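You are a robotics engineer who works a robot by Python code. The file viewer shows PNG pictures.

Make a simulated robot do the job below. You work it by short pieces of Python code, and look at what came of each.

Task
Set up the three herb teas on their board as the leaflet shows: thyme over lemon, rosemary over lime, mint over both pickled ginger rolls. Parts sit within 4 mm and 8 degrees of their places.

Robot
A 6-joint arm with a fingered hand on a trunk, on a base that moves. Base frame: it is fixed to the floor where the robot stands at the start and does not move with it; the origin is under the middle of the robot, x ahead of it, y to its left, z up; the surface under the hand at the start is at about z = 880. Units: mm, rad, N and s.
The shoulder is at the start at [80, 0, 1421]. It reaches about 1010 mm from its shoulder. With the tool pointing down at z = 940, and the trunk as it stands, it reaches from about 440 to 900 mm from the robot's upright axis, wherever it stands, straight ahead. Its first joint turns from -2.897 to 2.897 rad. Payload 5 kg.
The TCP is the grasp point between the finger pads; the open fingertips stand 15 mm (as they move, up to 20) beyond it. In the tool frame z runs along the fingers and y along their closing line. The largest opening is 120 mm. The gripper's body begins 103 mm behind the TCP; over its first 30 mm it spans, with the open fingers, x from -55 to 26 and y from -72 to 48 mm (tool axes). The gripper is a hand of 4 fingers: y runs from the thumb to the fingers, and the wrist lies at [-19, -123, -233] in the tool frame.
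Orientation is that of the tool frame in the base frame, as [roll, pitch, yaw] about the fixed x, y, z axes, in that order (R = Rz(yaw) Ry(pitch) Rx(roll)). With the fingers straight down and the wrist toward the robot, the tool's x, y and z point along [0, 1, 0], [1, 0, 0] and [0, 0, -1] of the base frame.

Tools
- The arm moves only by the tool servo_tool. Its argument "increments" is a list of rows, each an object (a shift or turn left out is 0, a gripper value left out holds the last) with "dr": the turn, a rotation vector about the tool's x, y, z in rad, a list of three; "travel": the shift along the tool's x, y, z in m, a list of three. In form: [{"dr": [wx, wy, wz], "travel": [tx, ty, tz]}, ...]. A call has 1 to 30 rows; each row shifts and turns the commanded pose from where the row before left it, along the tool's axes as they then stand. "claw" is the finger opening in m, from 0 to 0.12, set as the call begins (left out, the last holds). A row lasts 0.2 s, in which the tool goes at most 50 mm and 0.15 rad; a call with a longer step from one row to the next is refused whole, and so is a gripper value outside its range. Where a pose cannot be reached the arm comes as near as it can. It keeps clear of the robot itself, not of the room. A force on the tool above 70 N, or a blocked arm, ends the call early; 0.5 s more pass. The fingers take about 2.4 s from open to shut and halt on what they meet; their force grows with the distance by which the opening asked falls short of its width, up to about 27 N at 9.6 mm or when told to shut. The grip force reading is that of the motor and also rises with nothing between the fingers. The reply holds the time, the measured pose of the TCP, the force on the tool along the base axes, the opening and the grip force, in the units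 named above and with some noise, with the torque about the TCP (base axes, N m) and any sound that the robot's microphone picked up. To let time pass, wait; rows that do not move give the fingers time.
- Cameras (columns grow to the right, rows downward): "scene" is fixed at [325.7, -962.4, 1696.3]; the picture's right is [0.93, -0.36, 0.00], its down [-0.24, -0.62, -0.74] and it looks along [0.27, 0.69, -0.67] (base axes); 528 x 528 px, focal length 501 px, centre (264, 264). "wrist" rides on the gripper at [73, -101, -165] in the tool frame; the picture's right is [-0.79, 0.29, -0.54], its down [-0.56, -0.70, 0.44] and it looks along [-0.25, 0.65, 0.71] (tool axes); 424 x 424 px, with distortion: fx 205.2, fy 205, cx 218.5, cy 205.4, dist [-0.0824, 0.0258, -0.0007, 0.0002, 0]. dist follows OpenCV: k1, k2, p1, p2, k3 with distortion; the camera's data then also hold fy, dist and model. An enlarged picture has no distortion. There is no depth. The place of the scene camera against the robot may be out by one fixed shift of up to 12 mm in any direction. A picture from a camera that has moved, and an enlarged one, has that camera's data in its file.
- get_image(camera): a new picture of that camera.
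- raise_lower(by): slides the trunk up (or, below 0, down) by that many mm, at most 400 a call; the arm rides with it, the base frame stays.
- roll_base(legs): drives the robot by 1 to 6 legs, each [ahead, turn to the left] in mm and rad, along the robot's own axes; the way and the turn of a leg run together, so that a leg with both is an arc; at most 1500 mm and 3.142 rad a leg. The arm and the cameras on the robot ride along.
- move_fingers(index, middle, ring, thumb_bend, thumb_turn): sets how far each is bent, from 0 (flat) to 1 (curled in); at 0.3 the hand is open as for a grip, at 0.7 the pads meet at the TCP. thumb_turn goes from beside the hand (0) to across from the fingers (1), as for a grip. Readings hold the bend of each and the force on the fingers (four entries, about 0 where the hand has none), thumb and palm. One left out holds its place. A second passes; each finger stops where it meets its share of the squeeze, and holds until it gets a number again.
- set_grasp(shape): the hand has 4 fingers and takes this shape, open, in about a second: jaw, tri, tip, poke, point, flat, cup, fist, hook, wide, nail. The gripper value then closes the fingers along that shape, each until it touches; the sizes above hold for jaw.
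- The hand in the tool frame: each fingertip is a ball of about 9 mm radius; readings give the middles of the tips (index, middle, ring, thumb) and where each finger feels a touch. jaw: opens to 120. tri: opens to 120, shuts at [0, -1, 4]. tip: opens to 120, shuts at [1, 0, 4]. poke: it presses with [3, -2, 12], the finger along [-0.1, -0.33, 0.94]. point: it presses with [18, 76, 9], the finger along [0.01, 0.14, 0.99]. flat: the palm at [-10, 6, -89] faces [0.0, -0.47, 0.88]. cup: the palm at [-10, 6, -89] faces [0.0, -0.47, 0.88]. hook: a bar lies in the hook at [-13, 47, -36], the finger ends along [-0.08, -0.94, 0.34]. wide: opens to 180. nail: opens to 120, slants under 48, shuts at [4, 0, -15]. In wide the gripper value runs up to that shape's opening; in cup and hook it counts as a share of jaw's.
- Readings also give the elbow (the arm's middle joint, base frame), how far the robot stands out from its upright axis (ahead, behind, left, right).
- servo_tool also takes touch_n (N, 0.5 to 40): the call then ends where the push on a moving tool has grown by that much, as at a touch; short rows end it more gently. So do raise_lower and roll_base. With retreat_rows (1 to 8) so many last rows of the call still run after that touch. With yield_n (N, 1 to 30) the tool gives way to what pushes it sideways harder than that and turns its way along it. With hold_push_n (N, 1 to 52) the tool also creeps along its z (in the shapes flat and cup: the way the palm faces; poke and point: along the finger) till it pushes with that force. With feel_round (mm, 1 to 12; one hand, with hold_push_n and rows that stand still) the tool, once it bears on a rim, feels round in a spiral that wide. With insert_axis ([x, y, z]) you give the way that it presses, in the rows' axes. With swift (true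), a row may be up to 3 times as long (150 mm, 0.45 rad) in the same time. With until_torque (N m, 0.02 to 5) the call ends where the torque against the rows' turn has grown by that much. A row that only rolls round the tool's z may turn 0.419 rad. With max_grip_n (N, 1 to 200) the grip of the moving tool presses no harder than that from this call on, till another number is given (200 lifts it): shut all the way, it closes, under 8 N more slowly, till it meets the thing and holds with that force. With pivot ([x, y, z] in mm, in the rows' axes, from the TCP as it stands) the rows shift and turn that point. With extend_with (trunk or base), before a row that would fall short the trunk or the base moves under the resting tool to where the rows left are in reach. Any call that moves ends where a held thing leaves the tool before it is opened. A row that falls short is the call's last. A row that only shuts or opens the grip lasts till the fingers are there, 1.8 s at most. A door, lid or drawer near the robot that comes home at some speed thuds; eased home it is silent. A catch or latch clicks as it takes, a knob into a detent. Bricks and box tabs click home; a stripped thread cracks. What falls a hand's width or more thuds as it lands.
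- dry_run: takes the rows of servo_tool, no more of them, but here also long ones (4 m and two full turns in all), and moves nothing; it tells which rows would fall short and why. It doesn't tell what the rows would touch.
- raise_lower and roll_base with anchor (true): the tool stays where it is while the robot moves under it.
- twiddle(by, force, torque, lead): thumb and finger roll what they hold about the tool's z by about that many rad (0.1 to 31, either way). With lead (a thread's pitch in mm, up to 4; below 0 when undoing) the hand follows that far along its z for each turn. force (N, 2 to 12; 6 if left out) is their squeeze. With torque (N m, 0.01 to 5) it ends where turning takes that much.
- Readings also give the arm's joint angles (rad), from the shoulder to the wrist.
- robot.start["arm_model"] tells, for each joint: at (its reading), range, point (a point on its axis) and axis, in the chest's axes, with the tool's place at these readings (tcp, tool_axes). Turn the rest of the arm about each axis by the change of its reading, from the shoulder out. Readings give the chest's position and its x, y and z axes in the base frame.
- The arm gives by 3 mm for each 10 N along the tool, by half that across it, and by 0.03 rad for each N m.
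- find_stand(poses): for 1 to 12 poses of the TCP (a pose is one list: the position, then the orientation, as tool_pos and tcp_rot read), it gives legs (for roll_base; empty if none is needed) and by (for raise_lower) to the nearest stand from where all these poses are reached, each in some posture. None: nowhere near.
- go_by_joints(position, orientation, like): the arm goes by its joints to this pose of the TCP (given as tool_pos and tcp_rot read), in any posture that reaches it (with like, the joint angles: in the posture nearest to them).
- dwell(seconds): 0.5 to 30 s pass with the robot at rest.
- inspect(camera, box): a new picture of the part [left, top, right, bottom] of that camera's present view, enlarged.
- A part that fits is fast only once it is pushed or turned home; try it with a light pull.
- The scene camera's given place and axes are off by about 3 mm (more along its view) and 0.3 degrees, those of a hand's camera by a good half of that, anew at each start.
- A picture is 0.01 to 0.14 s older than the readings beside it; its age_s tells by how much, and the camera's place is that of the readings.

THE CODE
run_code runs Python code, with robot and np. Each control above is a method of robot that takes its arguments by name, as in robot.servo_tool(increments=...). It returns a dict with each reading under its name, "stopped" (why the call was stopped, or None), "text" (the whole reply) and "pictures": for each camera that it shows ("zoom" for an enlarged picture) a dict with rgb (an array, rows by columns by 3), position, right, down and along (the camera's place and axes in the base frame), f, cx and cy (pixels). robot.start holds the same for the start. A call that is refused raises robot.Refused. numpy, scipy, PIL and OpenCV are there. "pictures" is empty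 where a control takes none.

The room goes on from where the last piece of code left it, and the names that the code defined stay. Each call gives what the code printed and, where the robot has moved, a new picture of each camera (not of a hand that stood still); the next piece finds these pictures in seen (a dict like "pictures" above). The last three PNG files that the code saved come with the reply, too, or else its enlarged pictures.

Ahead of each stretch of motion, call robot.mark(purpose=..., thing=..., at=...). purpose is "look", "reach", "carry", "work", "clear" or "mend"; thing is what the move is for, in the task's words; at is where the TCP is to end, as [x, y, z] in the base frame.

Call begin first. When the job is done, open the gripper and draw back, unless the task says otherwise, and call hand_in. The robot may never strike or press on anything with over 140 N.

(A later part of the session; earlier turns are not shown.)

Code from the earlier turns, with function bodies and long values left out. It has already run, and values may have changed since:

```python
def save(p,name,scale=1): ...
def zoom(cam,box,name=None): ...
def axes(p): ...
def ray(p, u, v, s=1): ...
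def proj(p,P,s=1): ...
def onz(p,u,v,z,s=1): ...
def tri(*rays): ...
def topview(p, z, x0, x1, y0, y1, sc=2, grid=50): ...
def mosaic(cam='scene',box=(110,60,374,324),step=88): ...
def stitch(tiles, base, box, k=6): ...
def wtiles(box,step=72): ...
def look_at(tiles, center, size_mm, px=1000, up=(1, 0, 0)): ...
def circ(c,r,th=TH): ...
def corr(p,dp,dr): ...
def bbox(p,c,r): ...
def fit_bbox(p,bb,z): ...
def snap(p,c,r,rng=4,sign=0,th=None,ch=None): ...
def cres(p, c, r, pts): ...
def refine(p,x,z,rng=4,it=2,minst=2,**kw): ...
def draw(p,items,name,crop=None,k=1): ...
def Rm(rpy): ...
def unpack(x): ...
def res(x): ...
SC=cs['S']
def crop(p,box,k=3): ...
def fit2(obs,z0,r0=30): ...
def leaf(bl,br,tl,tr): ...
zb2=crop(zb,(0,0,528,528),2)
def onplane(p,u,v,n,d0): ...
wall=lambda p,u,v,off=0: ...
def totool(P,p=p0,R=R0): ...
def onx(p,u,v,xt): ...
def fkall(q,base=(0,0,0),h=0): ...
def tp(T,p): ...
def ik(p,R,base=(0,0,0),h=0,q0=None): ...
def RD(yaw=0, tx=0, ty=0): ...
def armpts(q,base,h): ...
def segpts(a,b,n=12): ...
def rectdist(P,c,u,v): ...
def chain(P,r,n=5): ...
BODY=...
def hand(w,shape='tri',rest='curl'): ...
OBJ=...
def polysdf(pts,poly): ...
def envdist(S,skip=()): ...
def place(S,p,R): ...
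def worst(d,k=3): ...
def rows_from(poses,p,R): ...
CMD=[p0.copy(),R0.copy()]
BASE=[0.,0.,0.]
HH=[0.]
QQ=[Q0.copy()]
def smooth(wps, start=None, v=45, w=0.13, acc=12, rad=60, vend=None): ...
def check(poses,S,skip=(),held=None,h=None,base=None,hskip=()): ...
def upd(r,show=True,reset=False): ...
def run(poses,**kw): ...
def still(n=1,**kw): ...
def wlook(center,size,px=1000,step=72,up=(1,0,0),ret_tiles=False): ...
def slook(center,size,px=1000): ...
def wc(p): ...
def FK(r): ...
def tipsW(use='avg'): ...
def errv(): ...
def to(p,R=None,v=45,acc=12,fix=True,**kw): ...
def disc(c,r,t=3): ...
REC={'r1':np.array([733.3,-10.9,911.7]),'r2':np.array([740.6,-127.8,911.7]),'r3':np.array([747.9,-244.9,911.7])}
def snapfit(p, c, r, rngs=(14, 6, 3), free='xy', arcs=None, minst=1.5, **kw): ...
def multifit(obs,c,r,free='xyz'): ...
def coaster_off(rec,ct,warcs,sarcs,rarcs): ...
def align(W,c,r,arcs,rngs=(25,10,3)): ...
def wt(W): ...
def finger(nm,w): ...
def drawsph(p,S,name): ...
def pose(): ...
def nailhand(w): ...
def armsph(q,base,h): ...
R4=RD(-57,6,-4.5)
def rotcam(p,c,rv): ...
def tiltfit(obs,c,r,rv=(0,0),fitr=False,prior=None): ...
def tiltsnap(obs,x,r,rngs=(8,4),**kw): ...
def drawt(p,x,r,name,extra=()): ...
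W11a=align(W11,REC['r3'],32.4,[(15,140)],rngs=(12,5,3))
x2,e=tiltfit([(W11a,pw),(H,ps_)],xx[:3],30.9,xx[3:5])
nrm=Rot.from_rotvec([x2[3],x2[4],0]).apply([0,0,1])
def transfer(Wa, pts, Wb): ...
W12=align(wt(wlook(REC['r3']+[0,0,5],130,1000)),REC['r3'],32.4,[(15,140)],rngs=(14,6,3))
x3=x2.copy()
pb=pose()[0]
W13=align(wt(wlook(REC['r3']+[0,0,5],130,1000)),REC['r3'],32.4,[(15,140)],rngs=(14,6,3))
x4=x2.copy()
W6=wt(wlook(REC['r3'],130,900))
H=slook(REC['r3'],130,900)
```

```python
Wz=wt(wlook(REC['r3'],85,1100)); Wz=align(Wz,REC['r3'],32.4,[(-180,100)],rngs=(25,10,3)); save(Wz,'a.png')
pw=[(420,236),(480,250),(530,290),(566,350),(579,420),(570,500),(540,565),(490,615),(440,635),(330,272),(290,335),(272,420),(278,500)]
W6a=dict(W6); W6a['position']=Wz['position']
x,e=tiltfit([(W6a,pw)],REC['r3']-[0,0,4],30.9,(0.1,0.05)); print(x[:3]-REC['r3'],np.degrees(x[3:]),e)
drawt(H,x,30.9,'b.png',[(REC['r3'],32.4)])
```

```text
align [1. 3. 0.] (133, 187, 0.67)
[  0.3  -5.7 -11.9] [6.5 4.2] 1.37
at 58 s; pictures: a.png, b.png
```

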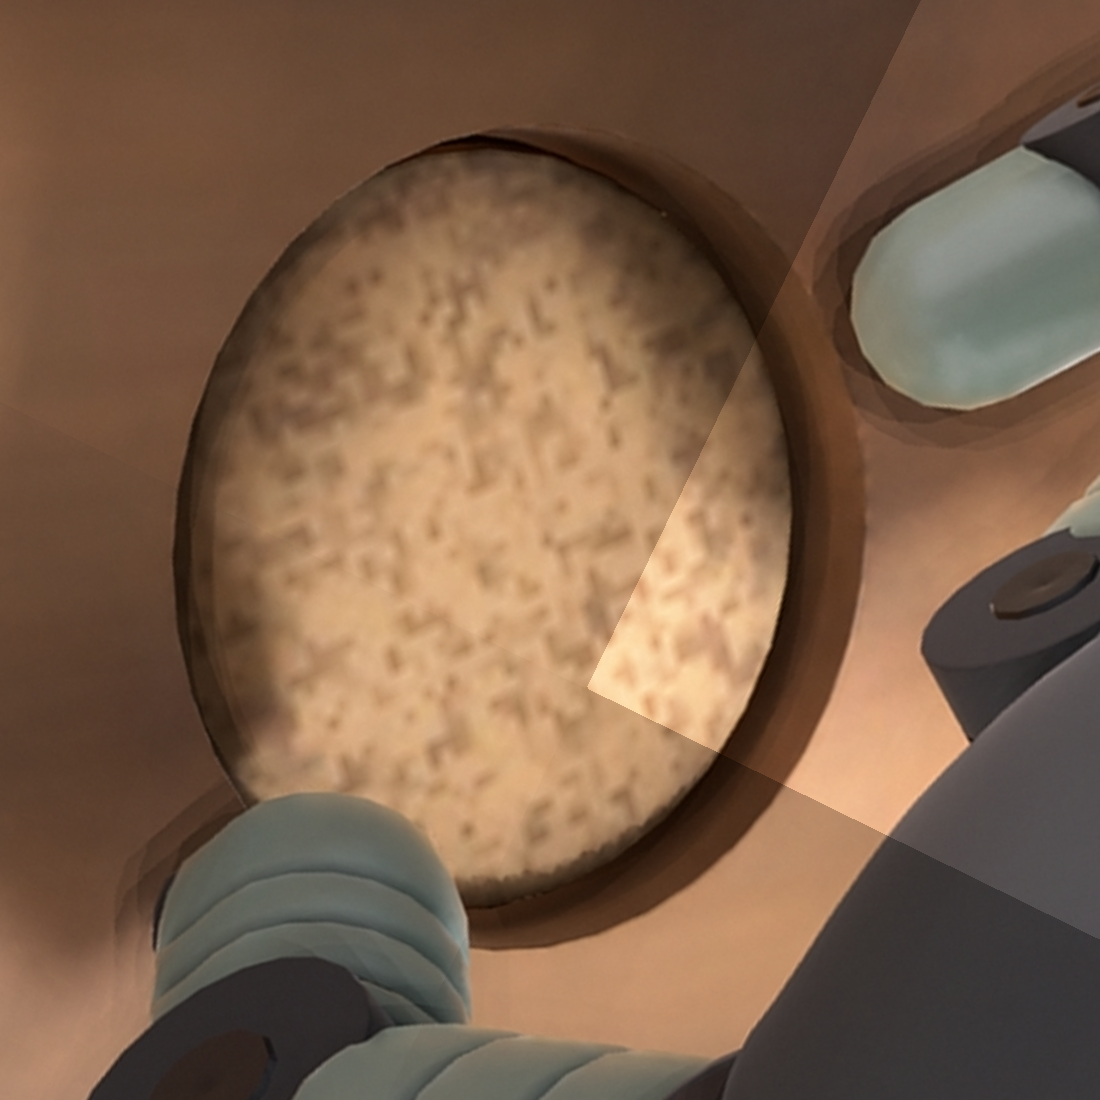

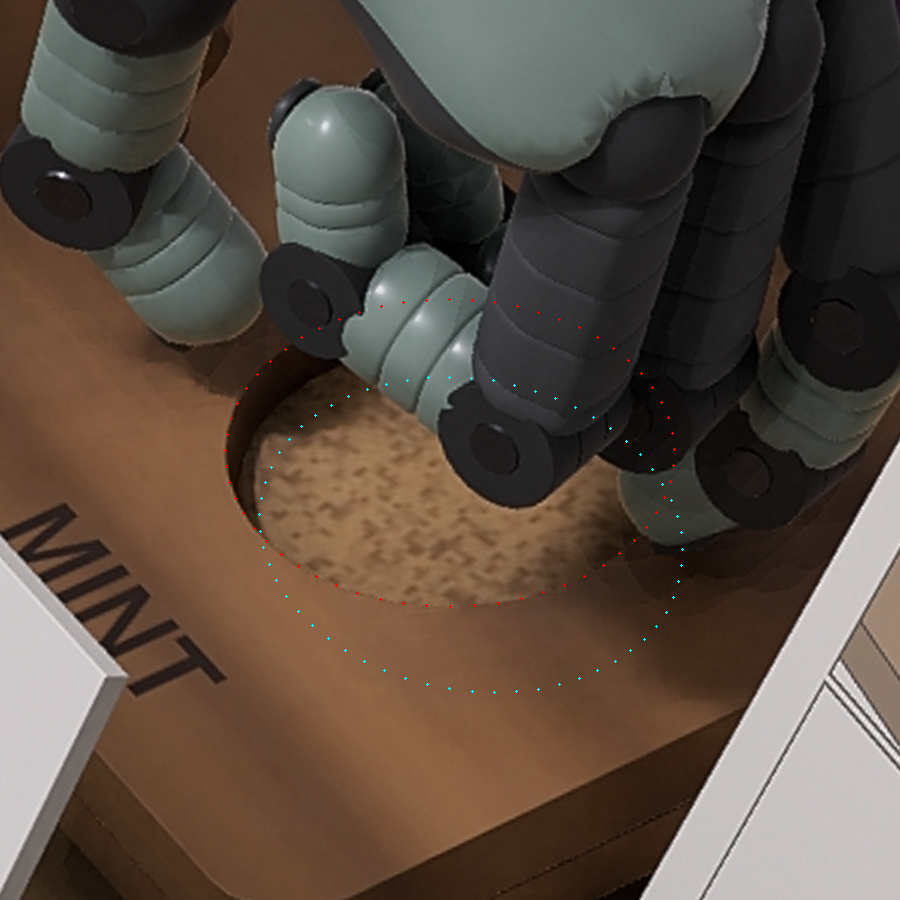

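```python
H=slook(REC['r3'],100,1000); H1_=slook(REC['r1'],100,1000)
v,_,q=snapfit(H1_,REC['r1']-[0,0,7],30.9,rngs=(20,8,3),free='xyz',arcs=[(-5,150)],sign=-1); print('r1',v[:3]-REC['r1'],q)
for z in (-8,-7,-6):
    v,_,q=snapfit(H,REC['r3']+[0,0,z],30.9,rngs=(20,8,3),arcs=[(105,175)],sign=-1); v2,_,q2=snapfit(Wz,REC['r3']+[0,0,z],30.9,rngs=(25,8,3),arcs=[(-170,10)],sign=-1)
    print(z,v[:3]-REC['r3'],q,v2[:3]-REC['r3'],q2)
draw(H,[(v[:3],30.9)],'a.png'); save(H1_,'b.png')
```

```text
r1 [  4.5  11.8 -17. ] (99, 104, 0.52)
-8 [ 0.5  0.4 -8. ] (33, 47, 0.74) [-0.1  0.4 -8. ] (82, 120, 0.71)
-7 [ 0.  -0.6 -7. ] (32, 47, 0.74) [-0.1  1.1 -7. ] (69, 120, 0.73)
-6 [-0.5 -1.6 -6. ] (32, 47, 0.75) [-0.1  1.9 -6. ] (59, 120, 0.77)
at 58 s; pictures: a.png, b.png
```

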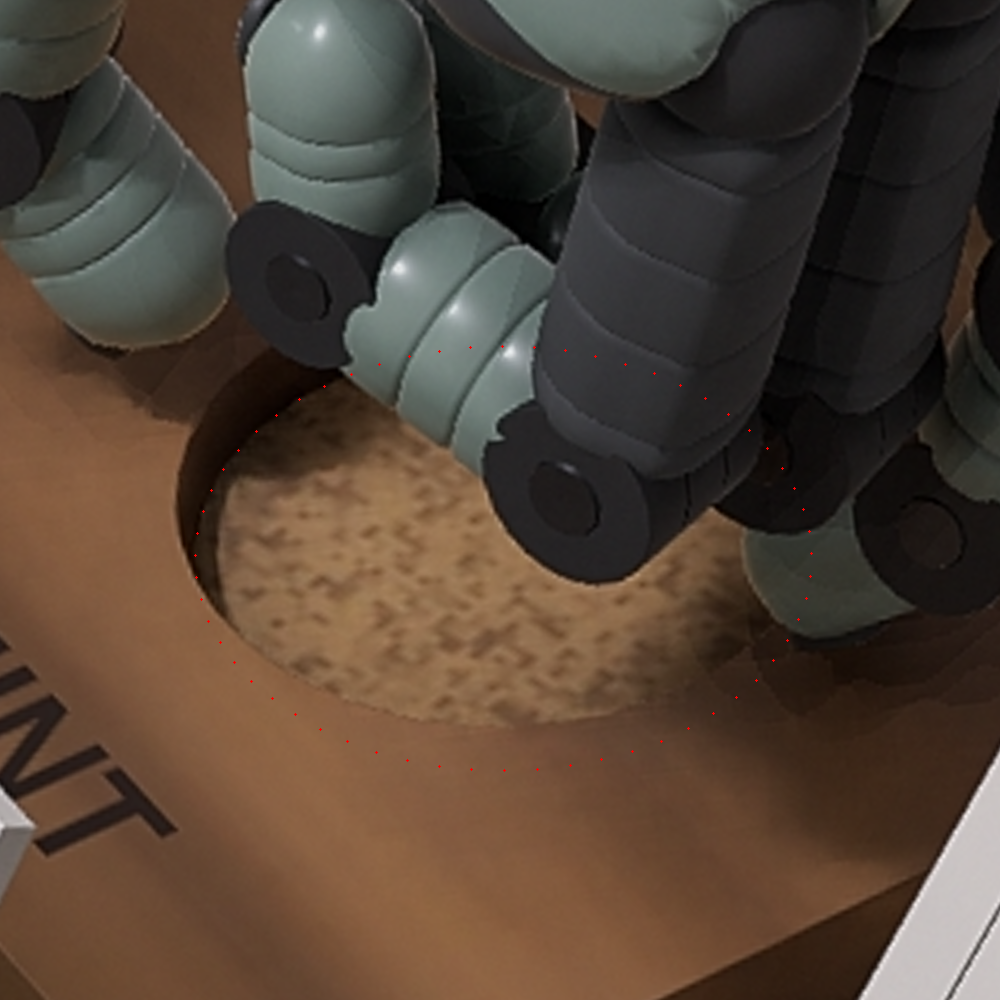

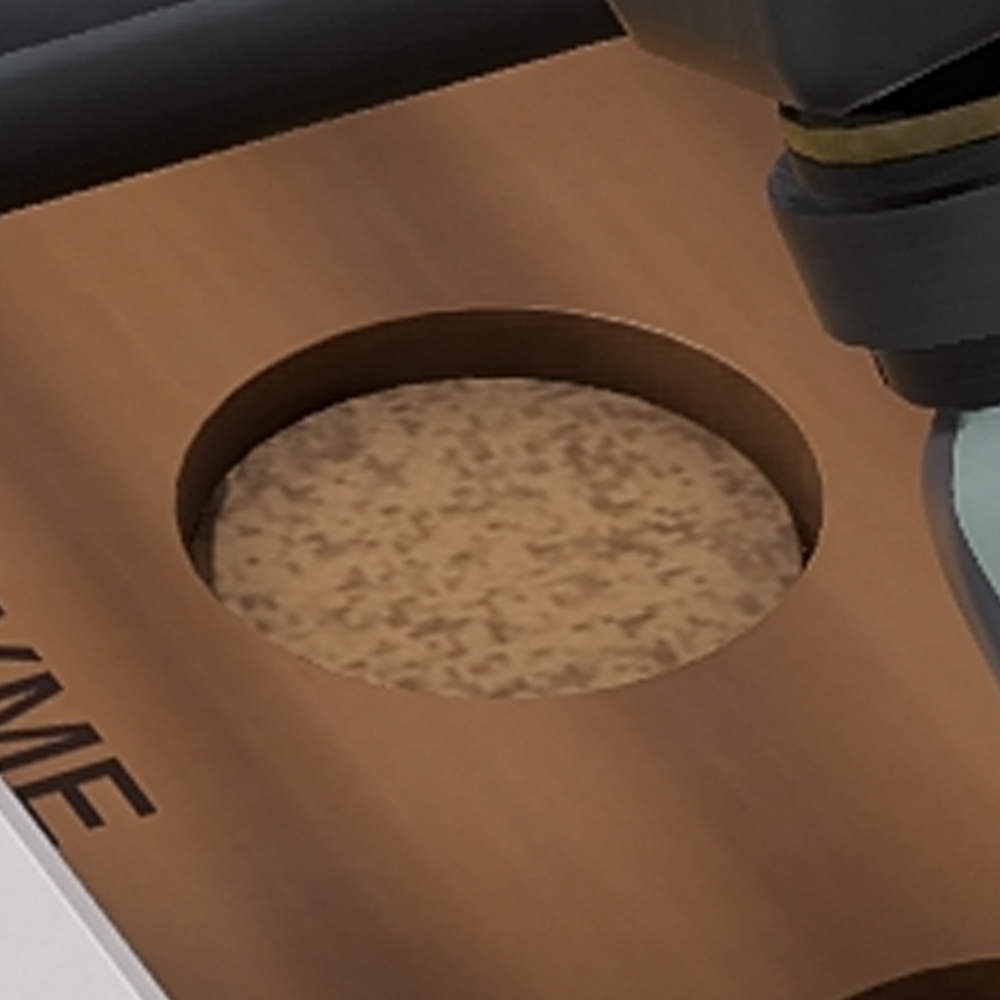

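```python
top=[(305,336),(470,358),(590,457),(610,610),(540,797),(372,962),(145,1040),(118,389)]
for z in (200,250,300,350):
    P_=np.array([onz(zb2,u,v,z) for u,v in top]); print(z,P_[:,:2].round(0).tolist())
for nm,pts,zz in (('skirt',[(725,743),(662,952),(567,1056)],(0,30,60)),('bumper',[(662,480),(700,650),(635,880),(440,1056),(525,368)],(120,160,200,240))):
    for z in zz: 
        P_=np.array([onz(zb2,u,v,z) for u,v in pts]); print(nm,z,P_[:,:2].round(0).tolist(),np.hypot(P_[:,0],P_[:,1]))
zb=corr(zoom('scene',[0,330,198,528]),*SC); im=crop(zb,(0,0,528,528),2); im['rgb']=np.clip(255*(im['rgb']/255.)**0.6,0,255).astype('u1'); save(im,'a.png')
zb=corr(zoom('scene',[60,130,240,400]),*SC); im2=crop(zb,(0,0,zb['rgb'].shape[1],zb['rgb'].shape[0]),2); save(im2,'b.png')
```

```text
200 [[59.0, 293.0], [175.0, 227.0], [246.0, 106.0], [238.0, -23.0], [171.0, -140.0], [57.0, -209.0], [-76.0, -206.0], [-77.0, 294.0]]
250 [[68.0, 251.0], [180.0, 187.0], [249.0, 70.0], [241.0, -54.0], [176.0, -168.0], [66.0, -234.0], [-63.0, -232.0], [-64.0, 252.0]]
300 [[77.0, 209.0], [185.0, 147.0], [251.0, 35.0], [244.0, -86.0], [182.0, -195.0], [75.0, -259.0], [-49.0, -257.0], [-50.0, 210.0]]
350 [[86.0, 167.0], [191.0, 107.0], [254.0, -1.0], [247.0, -117.0], [187.0, -223.0], [85.0, -284.0], [-35.0, -282.0], [-36.0, 168.0]]
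skirt 0 [[287.0, -38.0], [212.0, -175.0], [138.0, -220.0]] [289.2 274.9 260.1]
skirt 30 [[287.0, -54.0], [215.0, -188.0], [142.0, -233.0]] [292.6 285.6 273.1]
skirt 60 [[288.0, -71.0], [217.0, -202.0], [145.0, -247.0]] [296.9 296.5 286.1]
bumper 120 [[289.0, 123.0], [288.0, -27.0], [213.0, -177.0], [77.0, -244.0], [206.0, 265.0]] [314.4 289.2 276.8 255.5 335.9]
bumper 160 [[290.0, 95.0], [289.0, -51.0], [216.0, -197.0], [83.0, -262.0], [210.0, 234.0]] [305.6 293.5 292.2 274.9 314. ]
bumper 200 [[291.0, 68.0], [290.0, -75.0], [219.0, -217.0], [90.0, -280.0], [213.0, 203.0]] [299.2 299.6 308.2 294.2 293.8]
bumper 240 [[293.0, 40.0], [291.0, -99.0], [222.0, -237.0], [96.0, -299.0], [216.0, 171.0]] [295.3 307.5 324.6 313.6 275.7]
at 58 s; pictures: a.png, b.png
```

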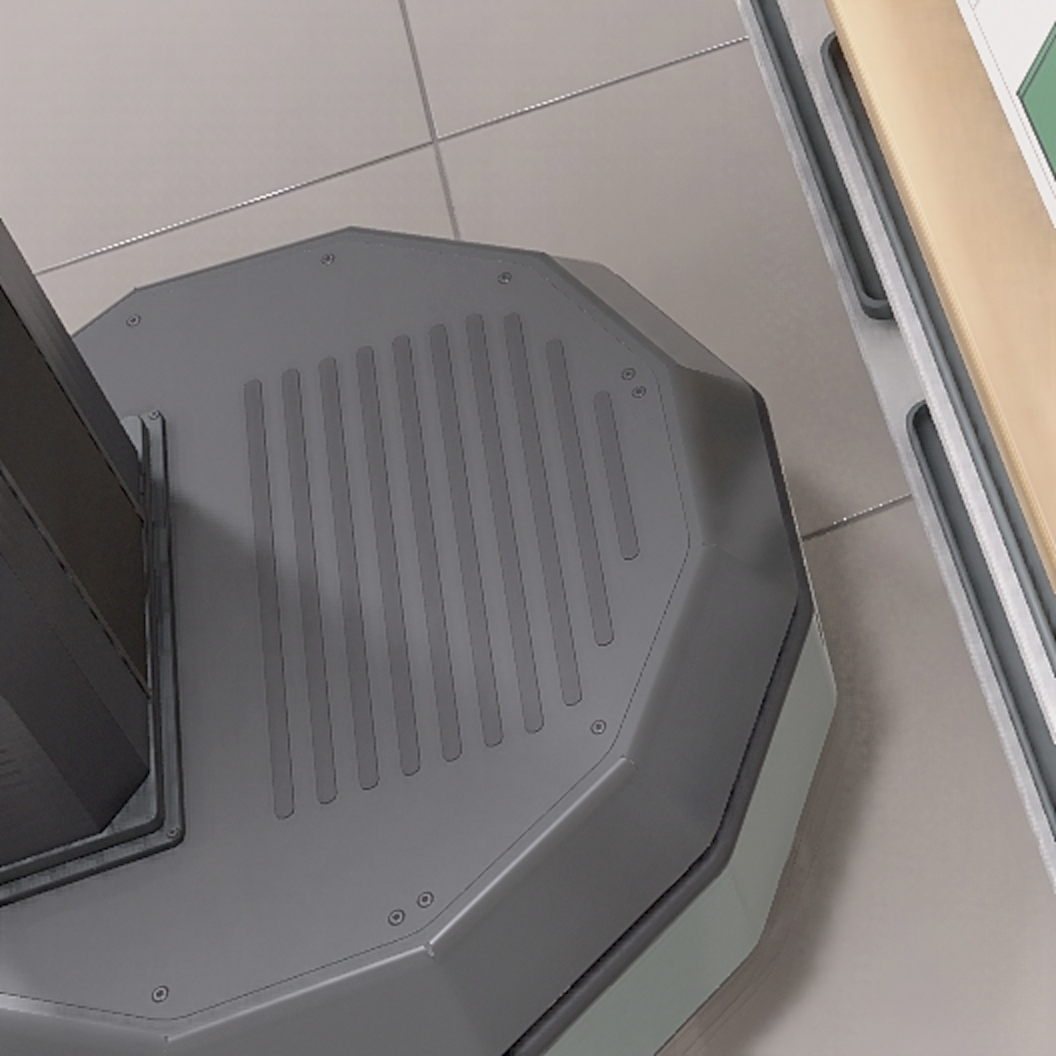

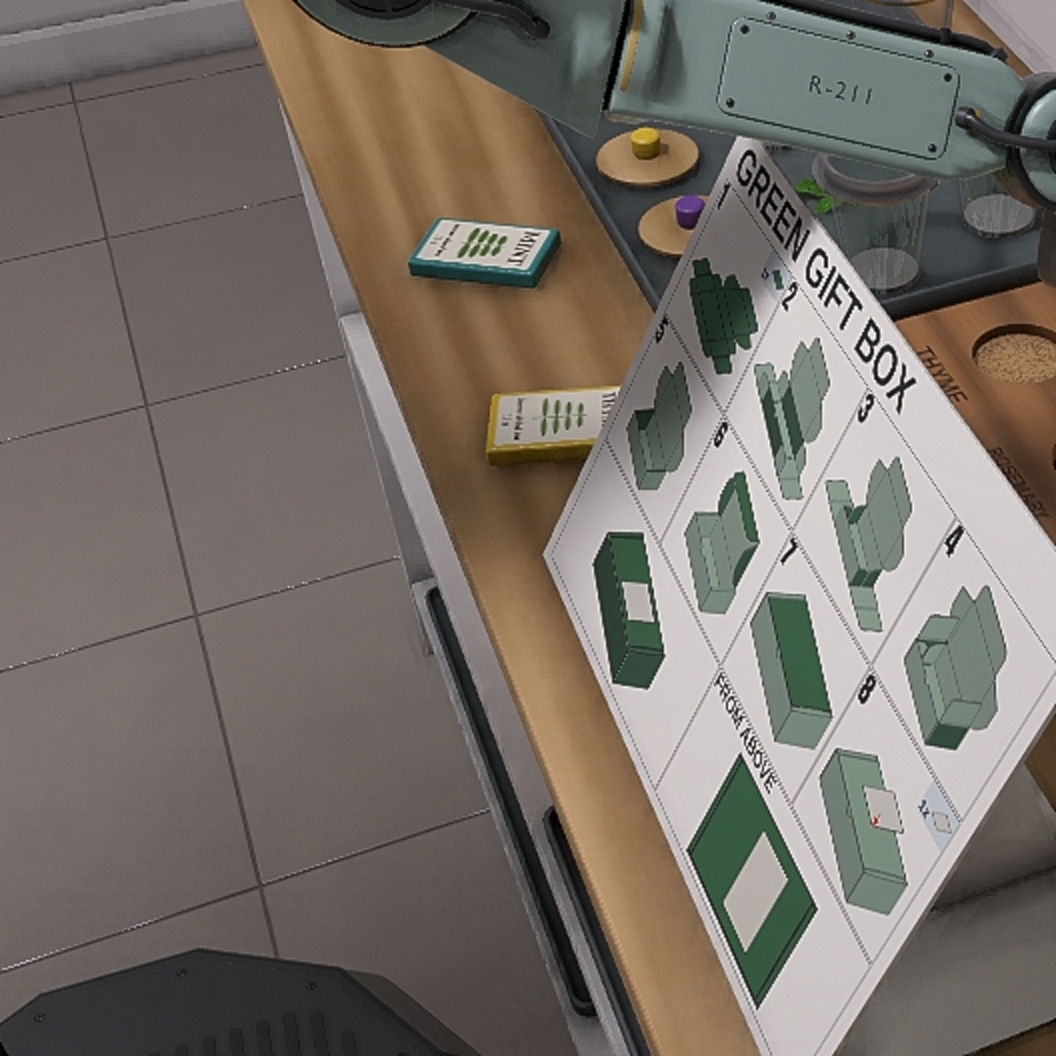

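```python
for n in OBJ: OBJ[n][3]=889.0
c=np.array([720.2,455.1,887.]); NH=nailhand(56)
for yaw in list(range(-60,-9,10))+list(range(50,131,10)):
    row=[]
    for ty in (-5,0,5):
        R=RD(yaw,-0.6,ty); pg=c-R@np.array([0.7,-0.9,1.5]); d={}
        for dz in (0,10,20,35,50,70,90,110):
            e=envdist(place(NH,pg+[0,0,dz],R)); d={k:min(v,d.get(k,1e9)) for k,v in e.items()}
        row.append(worst(d,2))
    print(yaw,row)
def hmax(p,R,base,q3min=0.42):
    # highest trunk for which the wrist is within reach
    w=np.array(p)+R@np.array([-19.5,-123,-233.]); sh=np.array([base[0]+80*np.cos(base[2]),base[1]+80*np.sin(base[2])])
    D=np.sqrt(409**2+342**2+2*409*342*np.cos(q3min-0.21)); hd=np.linalg.norm(w[:2]-sh)
    return None if hd>D else round(w[2]+np.sqrt(D*D-hd*hd)-1421.5)
T={'c2 y90':([720,455,888],RD(90)),'c2 y100':([720,455,888],RD(100)),'g1':([677,648,992],RD(40)),'g3':([783,353,992],RD(10)),'lemon':([577,617,903],RD(0)),'lime':([756,572,903],RD(30)),
 'gin1':([534,488,895],RD(-44)),'gin2':([787,487,895],RD(-3)),'thyme':([770,671,883],RD(76)),'thyme tilt':([770,671,883],RD(76,0,25)),'rose':([653,560,883],RD(0)),'mint':([685,242,883],RD(36)),
 'r2 coaster':([740,-128,915],RD(-65)),'r3 glass':([748,-245,1005],RD(-35)),'r3 ginger':([748,-245,975],RD(0))}
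for by in (200,240,280): print(by,{k:hmax(p,R,(-5,by,0)) for k,(p,R) in T.items()})
```

```text
-60 [[('g2', -0.7), ('g3', 7.7)], [('g2', -12.1), ('g3', 7.2)], [('g2', -21.2), ('iA', 2.6)]]
-50 [[('g2', -4.4), ('g3', 12.6)], [('g2', -14.3), ('g3', 10.8)], [('g2', -19.7), ('iA', 2.4)]]
-40 [[('g2', -7.2), ('g1', 19.3)], [('g2', -14.3), ('iA', 13.5)], [('g2', -18.6), ('iA', 4.0)]]
-30 [[('g2', -8.0), ('g1', 20.5)], [('g2', -12.1), ('iA', 17.7)], [('g2', -15.9), ('iA', 8.2)]]
-20 [[('g2', -7.5), ('g3', 19.3)], [('g2', -11.5), ('g3', 15.1)], [('g2', -15.0), ('g3', 12.0)]]
-10 [[('g2', -6.7), ('g3', 18.8)], [('g2', -9.1), ('g3', 12.6)], [('g2', -12.0), ('g3', 7.3)]]
50 [[('g2', -9.4), ('iA', 11.8)], [('g2', -2.3), ('iA', 10.8)], [('g3', 1.1), ('g2', 7.0)]]
60 [[('g2', -5.6), ('iA', 7.7)], [('g2', 4.6), ('g3', 6.3)], [('g3', -5.6), ('iA', 6.8)]]
70 [[('g2', 0.7), ('iA', 6.4)], [('g3', -0.0), ('iA', 6.5)], [('g3', -9.9), ('iA', 6.8)]]
80 [[('g3', 4.7), ('g2', 7.2)], [('g3', -3.1), ('iA', 8.9)], [('g3', -10.3), ('iA', 9.7)]]
90 [[('g3', 1.8), ('iA', 10.9)], [('g3', -3.4), ('iA', 14.0)], [('g3', -7.9), ('iA', 15.3)]]
100 [[('g3', -0.8), ('iA', 13.7)], [('g3', -4.1), ('iA', 19.5)], [('g3', -7.0), ('iA', 22.7)]]
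110 [[('g3', -2.4), ('g2', 13.5)], [('g3', -4.2), ('g2', 22.9)], [('g3', -6.3), ('iA', 31.4)]]
120 [[('g3', -2.6), ('g2', 10.0)], [('g3', -3.0), ('g2', 18.8)], [('g3', -3.0), ('g2', 27.8)]]
130 [[('g3', -1.6), ('g2', 6.3)], [('g3', 0.3), ('g2', 14.7)], [('g3', 3.6), ('wall', 21.6)]]
200 {'c2 y90': 14, 'c2 y100': -38, 'g1': 206, 'g3': 247, 'lemon': 221, 'lime': 76, 'gin1': 255, 'gin2': 76, 'thyme': None, 'thyme tilt': None, 'rose': 179, 'mint': 227, 'r2 coaster': 118, 'r3 glass': 118, 'r3 ginger': -15}
240 {'c2 y90': 28, 'c2 y100': -20, 'g1': 238, 'g3': 255, 'lemon': 250, 'lime': 105, 'gin1': 280, 'gin2': 103, 'thyme': None, 'thyme tilt': None, 'rose': 205, 'mint': 222, 'r2 coaster': 92, 'r3 glass': 57, 'r3 ginger': -185}
280 {'c2 y90': 37, 'c2 y100': -10, 'g1': 264, 'g3': 260, 'lemon': 274, 'lime': 128, 'gin1': 300, 'gin2': 124, 'thyme': -169, 'thyme tilt': None, 'rose': 226, 'mint': 214, 'r2 coaster': 59, 'r3 glass': -36, 'r3 ginger': None}
at 58 s; pictures: none, as the robot has not moved
```

```python
res_=[]
for yaw in list(range(-120,-9,10))+list(range(40,111,5)):
    for ty in range(-24,13,3):
        R=RD(yaw,-0.6,ty); pg=c-R@np.array([0.7,-0.9,1.5]); d={}
        for dz in (0,12,25,45,70,100):
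            e=envdist(place(NH,pg+[0,0,dz],R)); d={k:min(v,d.get(k,1e9)) for k,v in e.items()}
        res_.append((worst(d,1)[0][1],yaw,ty,worst(d,3),hmax(pg,R,(-5,220,0)),hmax(pg,R,(0,0,0))))
for t in sorted(res_,key=lambda t:-t[0])[:22]: print(t)
```

```text
(12.4, -50, -24, [('g1', 12.4), ('g3', 17.5), ('g2', 27.5)], -158, None)
(11.9, -60, -24, [('g3', 11.9), ('g2', 27.5), ('iA', 32.2)], None, None)
(11.3, -60, -21, [('g3', 11.3), ('g2', 24.6), ('iA', 29.9)], -220, None)
(10.9, -50, -15, [('g1', 10.9), ('g3', 16.0), ('g2', 17.6)], -31, None)
(10.8, -50, -12, [('g2', 10.8), ('g1', 13.5), ('g3', 15.5)], -1, None)
(10.4, -60, -18, [('g3', 10.4), ('g2', 21.7), ('iA', 27.7)], -147, None)
(10.1, -50, -21, [('g1', 10.1), ('g3', 17.0), ('g2', 24.8)], -108, None)
(9.6, -60, -15, [('g3', 9.6), ('g2', 18.8), ('iA', 25.2)], -97, None)
(9.6, -50, -18, [('g1', 9.6), ('g3', 16.5), ('g2', 22.2)], -66, None)
(8.9, -90, -12, [('g3', 8.9), ('g2', 11.2), ('iA', 20.9)], None, None)
(8.9, -60, -12, [('g3', 8.9), ('g2', 15.1), ('iA', 22.8)], -57, None)
(8.4, -90, -9, [('g2', 8.4), ('g3', 10.6), ('iA', 20.2)], None, None)
(8.3, -60, -9, [('g3', 8.3), ('g2', 8.4), ('iA', 20.4)], -23, None)
(7.3, -90, -15, [('g3', 7.3), ('g2', 13.6), ('iA', 21.5)], None, None)
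(6.3, -80, -9, [('g3', 6.3), ('g2', 11.3), ('iA', 20.5)], -166, None)
(6.0, -100, -12, [('g2', 6.0), ('wall', 13.6), ('iA', 14.2)], None, None)
(5.7, -100, -15, [('wall', 5.7), ('g2', 8.5), ('g3', 12.9)], None, None)
(5.7, -90, -18, [('g3', 5.7), ('wall', 14.2), ('g2', 16.2)], None, None)
(5.6, 95, -9, [('g3', 5.6), ('g2', 5.7), ('iA', 8.4)], 69, -85)
(5.5, -70, -24, [('g3', 5.5), ('g2', 27.8), ('iA', 29.9)], None, None)
(5.5, -70, -9, [('g3', 5.5), ('g2', 10.7), ('iA', 19.9)], -83, None)
(5.5, -40, -12, [('g2', 5.5), ('g1', 5.9), ('g3', 21.8)], 46, None)
at 58 s; pictures: none, as the robot has not moved
```

```python
def ev(p,R,base,h):
    q,e=ik(np.array(p,float),R,base,h,[0,0.7,0,1.2,-0.2,-1.3,0.3])
    if e>0.5: return 'X'
    d=envdist(np.vstack([armsph(q,base,h),place(BODY,np.array(p,float),R)])); return '%.2f/%.2f/%d'%(q[3],q[5],min(d['gift'],d['herb'],d['wall']))
for base,h in (((-5,200,0),-20),((-5,200,0),30)):
  print(base,h)
  for nm,z in (('r1',1005),('r2',915),('r2',1005),('r3',1005),('r3',975),('r1',1140),('r2',1140),('r3',1140)):
    print(' ',nm,z,{yaw:ev([*REC[nm][:2],z],RD(yaw),base,h) for yaw in (15,0,-15,-30,-45,-60,-75)})
  print({k:ev(p,R,base,h) for k,(p,R) in {'c2':([720,455,888],RD(-50,0,-12)),'thyme':([770,671,885],RD(76,0,-35)),'g1':([677,648,1120],RD(40)),'g2':([628,438,1120],RD(20)),'iB':([688,138,1130],RD(-10)),'lg':([583,131,1060],RD(0)),'lp':([576,235,1060],RD(0))}.items()})
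```

```text
(-5, 200, 0) -20
  r1 1005 {15: '1.38/-1.55/9', 0: '1.48/-1.51/25', -15: '1.54/-1.49/45', -30: '1.55/-1.51/69', -45: '1.52/-1.56/92', -60: '1.44/-1.63/112', -75: '1.33/-1.71/111'}
  r2 915 {15: '0.83/-1.25/-42', 0: '1.01/-1.20/-43', -15: '1.11/-1.17/-44', -30: '1.16/-1.17/-36', -45: '1.15/-1.21/-11', -60: '1.09/-1.28/13', -75: '0.96/-1.36/32'}
  r2 1005 {15: '1.03/-1.45/15', 0: '1.18/-1.41/11', -15: '1.27/-1.39/6', -30: '1.32/-1.39/3', -45: '1.31/-1.42/11', -60: '1.25/-1.48/26', -75: '1.14/-1.55/42'}
  r3 1005 {15: 'X', 0: '0.58/-1.18/41', -15: '0.81/-1.19/28', -30: '0.92/-1.19/20', -45: '0.94/-1.22/13', -60: '0.89/-1.26/10', -75: '0.75/-1.31/15'}
  r3 975 {15: 'X', 0: '0.45/-1.08/21', -15: '0.74/-1.11/8', -30: '0.85/-1.12/0', -45: '0.88/-1.14/-4', -60: '0.83/-1.19/-6', -75: '0.67/-1.23/1'}
  r1 1140 {15: '1.48/-1.80/71', 0: '1.58/-1.78/80', -15: '1.63/-1.78/92', -30: '1.64/-1.79/107', -45: '1.61/-1.82/122', -60: '1.54/-1.87/135', -75: '1.43/-1.94/111'}
  r2 1140 {15: '1.15/-1.69/83', 0: '1.29/-1.66/74', -15: '1.38/-1.65/69', -30: '1.42/-1.66/67', -45: '1.41/-1.68/71', -60: '1.36/-1.73/77', -75: '1.25/-1.78/87'}
  r3 1140 {15: '0.40/-1.38/117', 0: '0.78/-1.45/119', -15: '0.96/-1.45/103', -30: '1.05/-1.46/91', -45: '1.07/-1.48/81', -60: '1.03/-1.51/78', -75: '0.91/-1.55/84'}
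{'c2': '0.35/-1.50/120', 'thyme': '0.56/-0.58/113', 'g1': '1.36/-1.60/146', 'g2': '1.97/-1.93/217', 'iB': '1.92/-1.92/180', 'lg': '2.21/-1.92/127', 'lp': '2.26/-1.93/228'}
(-5, 200, 0) 30
  r1 1005 {15: '1.31/-1.44/20', 0: '1.41/-1.39/33', -15: '1.47/-1.38/52', -30: '1.48/-1.39/74', -45: '1.45/-1.44/97', -60: '1.37/-1.52/116', -75: '1.25/-1.62/111'}
  r2 915 {15: '0.63/-1.10/-32', 0: '0.86/-1.06/-38', -15: '0.98/-1.03/-39', -30: '1.03/-1.03/-41', -45: '1.02/-1.07/-14', -60: '0.95/-1.14/11', -75: '0.80/-1.23/32'}
  r2 1005 {15: '0.93/-1.35/29', 0: '1.10/-1.30/24', -15: '1.20/-1.27/19', -30: '1.24/-1.27/16', -45: '1.23/-1.31/23', -60: '1.17/-1.37/37', -75: '1.05/-1.45/52'}
  r3 1005 {15: 'X', 0: '0.26/-0.96/56', -15: '0.68/-1.05/43', -30: '0.80/-1.07/35', -45: '0.83/-1.09/30', -60: '0.77/-1.13/30', -75: '0.60/-1.18/41'}
  r3 975 {15: 'X', 0: 'X', -15: '0.55/-0.95/22', -30: '0.71/-0.97/15', -45: '0.74/-1.00/12', -60: '0.67/-1.05/14', -75: '0.44/-1.07/32'}
  r1 1140 {15: '1.46/-1.71/90', 0: '1.56/-1.69/98', -15: '1.61/-1.68/110', -30: '1.62/-1.70/123', -45: '1.59/-1.73/136', -60: '1.52/-1.79/146', -75: '1.41/-1.86/111'}
  r2 1140 {15: '1.13/-1.61/101', 0: '1.27/-1.58/93', -15: '1.36/-1.56/88', -30: '1.40/-1.57/87', -45: '1.39/-1.59/90', -60: '1.33/-1.64/96', -75: '1.23/-1.70/104'}
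  r3 1140 {15: '0.21/-1.24/117', 0: '0.75/-1.37/119', -15: '0.93/-1.37/122', -30: '1.02/-1.37/109', -45: '1.04/-1.39/100', -60: '1.00/-1.43/97', -75: '0.88/-1.48/104'}
{'c2': 'X', 'thyme': 'X', 'g1': '1.33/-1.50/146', 'g2': '1.94/-1.81/217', 'iB': '1.90/-1.81/185', 'lg': '2.16/-1.77/127', 'lp': '2.21/-1.78/228'}
at 58 s; pictures: none, as the robot has not moved
```

```python
Ra=RD(-30,0,-5); pa=np.array([665,360,1065.])
ps=smooth([(np.array([745,-246,1055.]),R4),(pa,Ra)],rad=50); ok,dm=check(ps,nailhand(61))
bs=[(-25.5*np.sin(t),-25.5*(1-np.cos(t)),t) for t in np.linspace(0,1.571,5)]+[(-25.5,y,1.571) for y in (50,120,179.5)]+[(-25.5+25.5*(1-np.sin(t)),179.5+25.5*np.cos(t),t) for t in np.linspace(1.571,0,5)]
q=QQ[0]
for h in (135,-25):
  for b in bs:
    q,e=ik(pa,Ra,b,h,q); print(h,np.round(b,1),round(e,1),q.round(2).tolist(),worst(envdist(armsph(q,b,h)),1))
```

```text
rows 21 ikerr 0.0 q3min 0.55 q5max 1.65 dq 0.15 [('arm-gift', 14.3), ('herb', 37.7), ('g2', 52.2), ('g3', 63.2)]
135 [-0. -0.  0.] 0.0 [-0.72, 0.72, 0.0, 1.03, -0.63, -1.59, 1.15] [('shelf', 192.8)]
135 [-9.8 -1.9  0.4] 0.0 [-0.28, 0.7, 0.0, 1.07, -0.63, -1.57, 1.1] [('shelf', 192.8)]
135 [-18.   -7.5   0.8] 0.0 [0.16, 0.73, 0.0, 1.02, -0.62, -1.53, 1.07] [('shelf', 192.8)]
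135 [-23.6 -15.7   1.2] 0.0 [0.59, 0.8, 0.0, 0.88, -0.61, -1.45, 1.08] [('shelf', 192.8)]
135 [-25.5 -25.5   1.6] 0.0 [1.01, 0.94, 0.0, 0.6, -0.62, -1.32, 1.15] [('shelf', 192.8)]
135 [-25.5  50.    1.6] 0.0 [1.11, 0.77, 0.0, 0.93, -0.58, -1.41, 0.97] [('shelf', 192.8)]
135 [-25.5 120.    1.6] 0.0 [1.21, 0.68, 0.0, 1.11, -0.54, -1.42, 0.84] [('shelf', 192.8)]
135 [-25.5 179.5   1.6] 0.0 [1.3, 0.62, 0.0, 1.21, -0.51, -1.42, 0.74] [('shelf', 192.8)]
135 [-25.5 179.5   1.6] 0.0 [1.3, 0.62, 0.0, 1.21, -0.51, -1.42, 0.74] [('shelf', 192.8)]
135 [-23.6 189.3   1.2] 0.0 [0.9, 0.53, 0.0, 1.37, -0.51, -1.48, 0.71] [('shelf', 192.8)]
135 [-18.  197.5   0.8] 0.0 [0.47, 0.46, 0.0, 1.48, -0.52, -1.54, 0.72] [('shelf', 192.8)]
135 [ -9.8 203.1   0.4] 0.0 [0.03, 0.42, 0.0, 1.55, -0.54, -1.58, 0.74] [('shelf', 192.8)]
135 [  0. 205.   0.] 0.0 [-0.43, 0.41, 0.0, 1.57, -0.56, -1.62, 0.79] [('shelf', 192.8)]
-25 [-0. -0.  0.] 0.0 [-0.72, 0.84, 0.0, 1.28, -0.67, -1.89, 0.92] [('shelf', 192.8)]
-25 [-9.8 -1.9  0.4] 0.0 [-0.28, 0.82, 0.0, 1.31, -0.66, -1.87, 0.88] [('shelf', 192.8)]
-25 [-18.   -7.5   0.8] 0.0 [0.16, 0.84, 0.0, 1.27, -0.64, -1.83, 0.86] [('shelf', 192.8)]
-25 [-23.6 -15.7   1.2] 0.0 [0.59, 0.9, 0.0, 1.16, -0.62, -1.76, 0.86] [('shelf', 192.8)]
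-25 [-25.5 -25.5   1.6] 0.0 [1.01, 0.99, 0.0, 0.97, -0.6, -1.67, 0.9] [('shelf', 192.8)]
-25 [-25.5  50.    1.6] 0.0 [1.11, 0.88, 0.0, 1.2, -0.58, -1.72, 0.76] [('shelf', 192.8)]
-25 [-25.5 120.    1.6] 0.0 [1.21, 0.81, 0.0, 1.35, -0.54, -1.74, 0.65] [('shelf', 192.8)]
-25 [-25.5 179.5   1.6] 0.0 [1.3, 0.76, 0.0, 1.44, -0.51, -1.74, 0.56] [('shelf', 192.8)]
-25 [-25.5 179.5   1.6] 0.0 [1.3, 0.76, 0.0, 1.44, -0.51, -1.74, 0.56] [('shelf', 192.8)]
-25 [-23.6 189.3   1.2] 0.0 [0.9, 0.69, 0.0, 1.58, -0.52, -1.81, 0.53] [('g2', 191.0)]
-25 [-18.  197.5   0.8] 0.0 [0.47, 0.64, 0.0, 1.69, -0.54, -1.87, 0.52] [('g2', 180.8)]
-25 [ -9.8 203.1   0.4] 0.0 [0.03, 0.61, 0.0, 1.76, -0.57, -1.92, 0.54] [('g2', 174.3)]
-25 [  0. 205.   0.] 0.0 [-0.43, 0.6, 0.0, 1.77, -0.61, -1.95, 0.57] [('g2', 172.7)]
at 58 s; pictures: none, as the robot has not moved
```

```python
robot.mark(purpose='reach',thing='cork coaster',at=[720,455,888])
if ok and dm>12: r=run(ps,claw=0.056)
H=slook(np.array([740,-128,912.]),330,1200); save(H,'a.png')
```

```text
stop: None | pos [ 664.8  358.3 1064.7] err [-0.2 -1.7 -0.3] rot err [-0.32, -0.12, 0.41] F [0.8, 0.6, 0.5] open 55.6 grip 0.1 h 135 t 62.3
   tips [[0.6, 37.5, -10.0], [-11.3, -4.7, -55.7], [-33.0, -8.4, -65.7], [0.9, -38.3, -9.6]] ff [0.0, 0.0, 0.1, 0.0, 0.0, 0.0] {"joints allow a turn about the tool's z of": [0.524, -2.269]}
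at 62 s; pictures: scene, wrist, a.png
```

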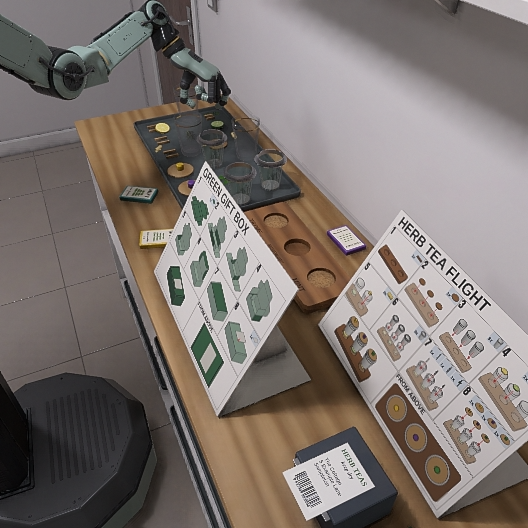

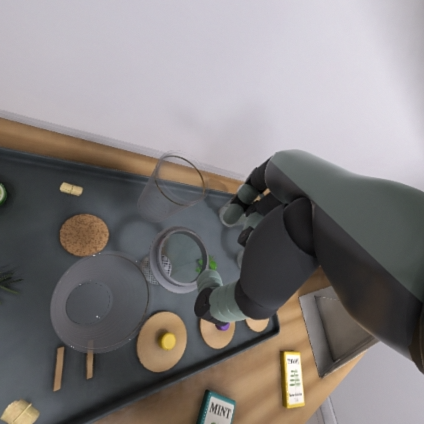

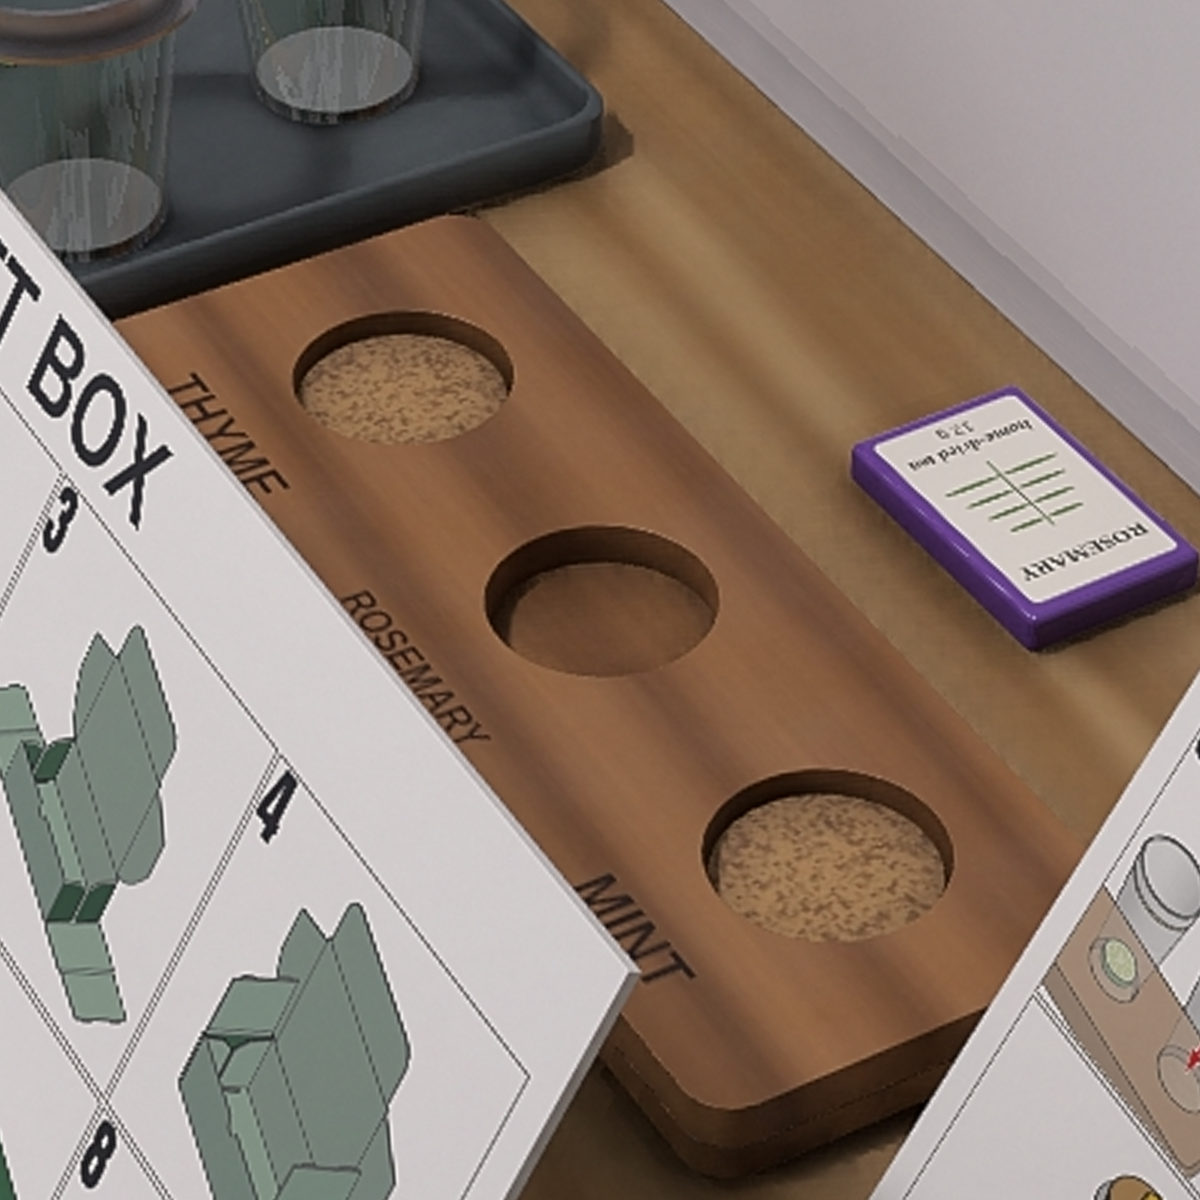

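```python
W14=wt(wlook((670,420,930),330,1400)); 
r=robot.roll_base(legs=[[-40,1.571],[205,0],[40,-1.571]],anchor=True); upd(r); print(r['text'])
```

```text
stop: None | pos [ 668.6  339.6 1064.3] err [  3.6 -20.4  -0.7] rot err [-0.31, -0.32, -1.0] F [0.2, 0.6, -0.5] open 55.6 grip 0.1 h 137 t 92.5
   tips [[0.6, 37.5, -10.0], [-11.3, -4.7, -55.7], [-33.0, -8.4, -65.7], [0.9, -38.3, -9.6]] ff [0.1, 0.1, 0.1, 0.0, 0.1, 0.0] {}
time_s: 92.5
tool_pos: [668.6, 339.6, 1064.3]
tcp_rot: [3.134, 0.089, 1.029]
contact_force: [0.2, 0.6, -0.5]
torque: [0.0, 0.01, -0.01]
opening: 55.6
gripper_force: 0.1
shape: nail
bend: [0.57, 0.93, 0.95, 0.42, 1.0]
finger forces: [0.1, 0.1, 0.1, 0.0, 0.1, 0.0]
fingertips: [[0.6, 37.5, -10.0], [-11.3, -4.7, -55.7], [-33.0, -8.4, -65.7], [0.9, -38.3, -9.6]]
joint angles: [-0.429, 0.41, 0.0, 1.564, -0.562, -1.606, 0.789]
elbow: [261.6, 278.6, 1200.7]
trunk travel left (down, up): [-837.0, 3.0]
robot x, y, heading: [-0.8, 204.3, -0.028]
stands out: [742.0, 296.0, 338.0, 338.0]
chest position: [-0.6, 203.3, 1558.0]
chest axes: [[0.9996, -0.0275, -0.0001], [0.0275, 0.9996, -0.0002], [0.0001, 0.0002, 1.0]]
at 92 s; pictures: scene, wrist, 586_zoom.png, 587_zoom.png, 588_zoom.png
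```

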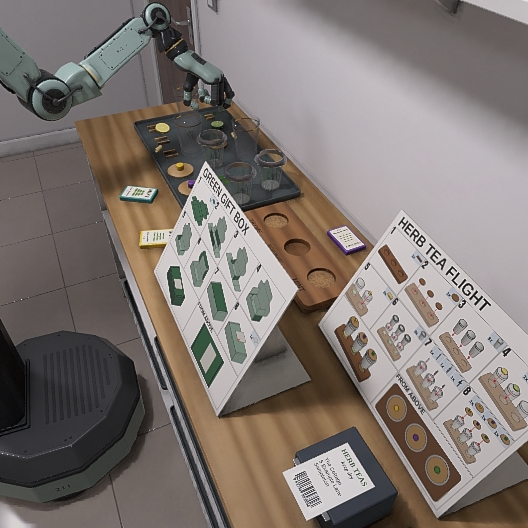

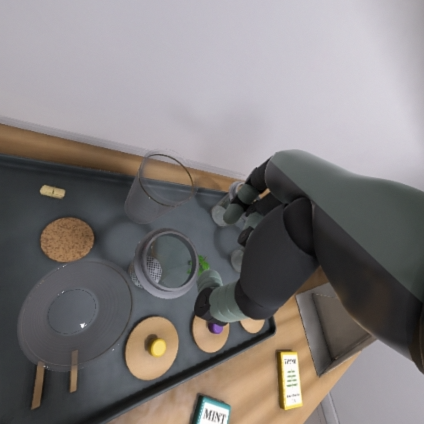

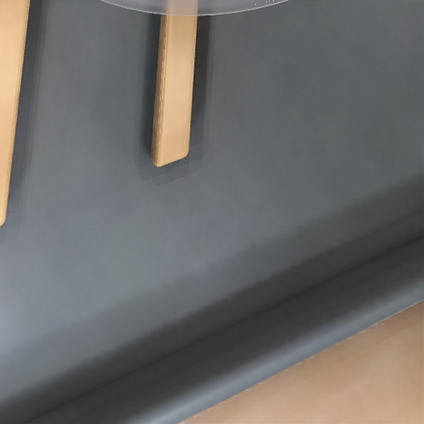

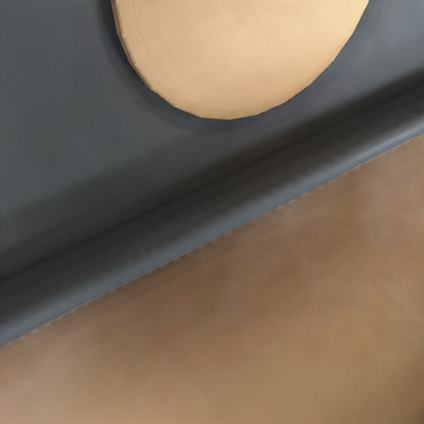

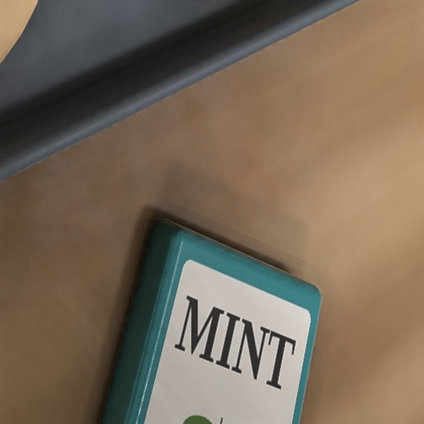

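```python
BASE[:]=[-0.2,202.6,-0.0275]
r=robot.raise_lower(by=-165,anchor=True); upd(r,reset=True); print(r['joint angles'],fkall(QQ[0],BASE,HH[0])[1][:3,3])
W15=wt(wlook((670,420,930),330,1400))
its=(('g3 rim',[782.6,353.2,1011],42),('g3 bot',[782.8,353.4,890],25.3),('iA',[673.6,346.1,986.5],36.9),('c2',[720.2,455.1,894],30.9),('g2 rim',[628.3,438.5,1011],42),('g2 bot',[628.3,438.5,890],25.3),('ly',[568.6,338.9,897],38.6))
for nm,cc,rr in its:
    print(nm,cc,[snapfit(W,cc,rr,rngs=(14,6,3),minst=0.8)[::2] for W in (W14,W15)])
draw(W14,[(cc,rr) for nm,cc,rr in its],'a.png'); draw(W15,[(cc,rr) for nm,cc,rr in its],'b.png')
```

```text
stop: None | pos [ 670.2  340.9 1065.3] err [0. 0. 0.] rot err [0.0, 0.0, 0.0] F [0.6, -0.1, 0.1] open 55.6 grip 0.0 h -29 t 95.5
   tips [[0.6, 37.5, -10.0], [-11.3, -4.7, -55.7], [-33.0, -8.4, -65.7], [0.9, -38.3, -9.6]] ff [0.0, 0.0, 0.0, 0.0, 0.1, 0.1] {}
[-0.429, 0.6, 0.0, 1.777, -0.607, -1.943, 0.562] [ 669.   340.8 1064. ]
g3 rim [782.6, 353.2, 1011] [(array([ 782. ,  355.2, 1011. ,   42. ]), (83, 180, 0.73)), (array([ 782.8,  355.9, 1011. ,   42. ]), (86, 180, 0.73))]
g3 bot [782.8, 353.4, 890] [(array([783.5, 354.5, 890. ,  25.3]), (149, 180, 0.61)), (array([784.1, 355. , 890. ,  25.3]), (154, 180, 0.54))]
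iA [673.6, 346.1, 986.5] [(array([674.1, 347. , 986.5,  36.9]), (160, 180, 0.36)), (array([672.5, 345.7, 986.5,  36.9]), (81, 180, 0.84))]
c2 [720.2, 455.1, 894] [(array([720.8, 456.6, 894. ,  30.9]), (146, 180, 0.45)), (array([721.2, 457.1, 894. ,  30.9]), (151, 180, 0.42))]
g2 rim [628.3, 438.5, 1011] [(array([ 629. ,  438.4, 1011. ,   42. ]), (82, 180, 0.79)), (array([ 628.6,  439. , 1011. ,   42. ]), (64, 180, 0.8))]
g2 bot [628.3, 438.5, 890] [(array([629.1, 441.7, 890. ,  25.3]), (145, 180, 0.64)), (array([629.5, 441.9, 890. ,  25.3]), (153, 180, 0.57))]
ly [568.6, 338.9, 897] [(array([568.7, 340.1, 897. ,  38.6]), (177, 180, 0.36)), (array([569.4, 340.1, 897. ,  38.6]), (180, 180, 0.34))]
at 95 s; pictures: scene, wrist, a.png, b.png
```

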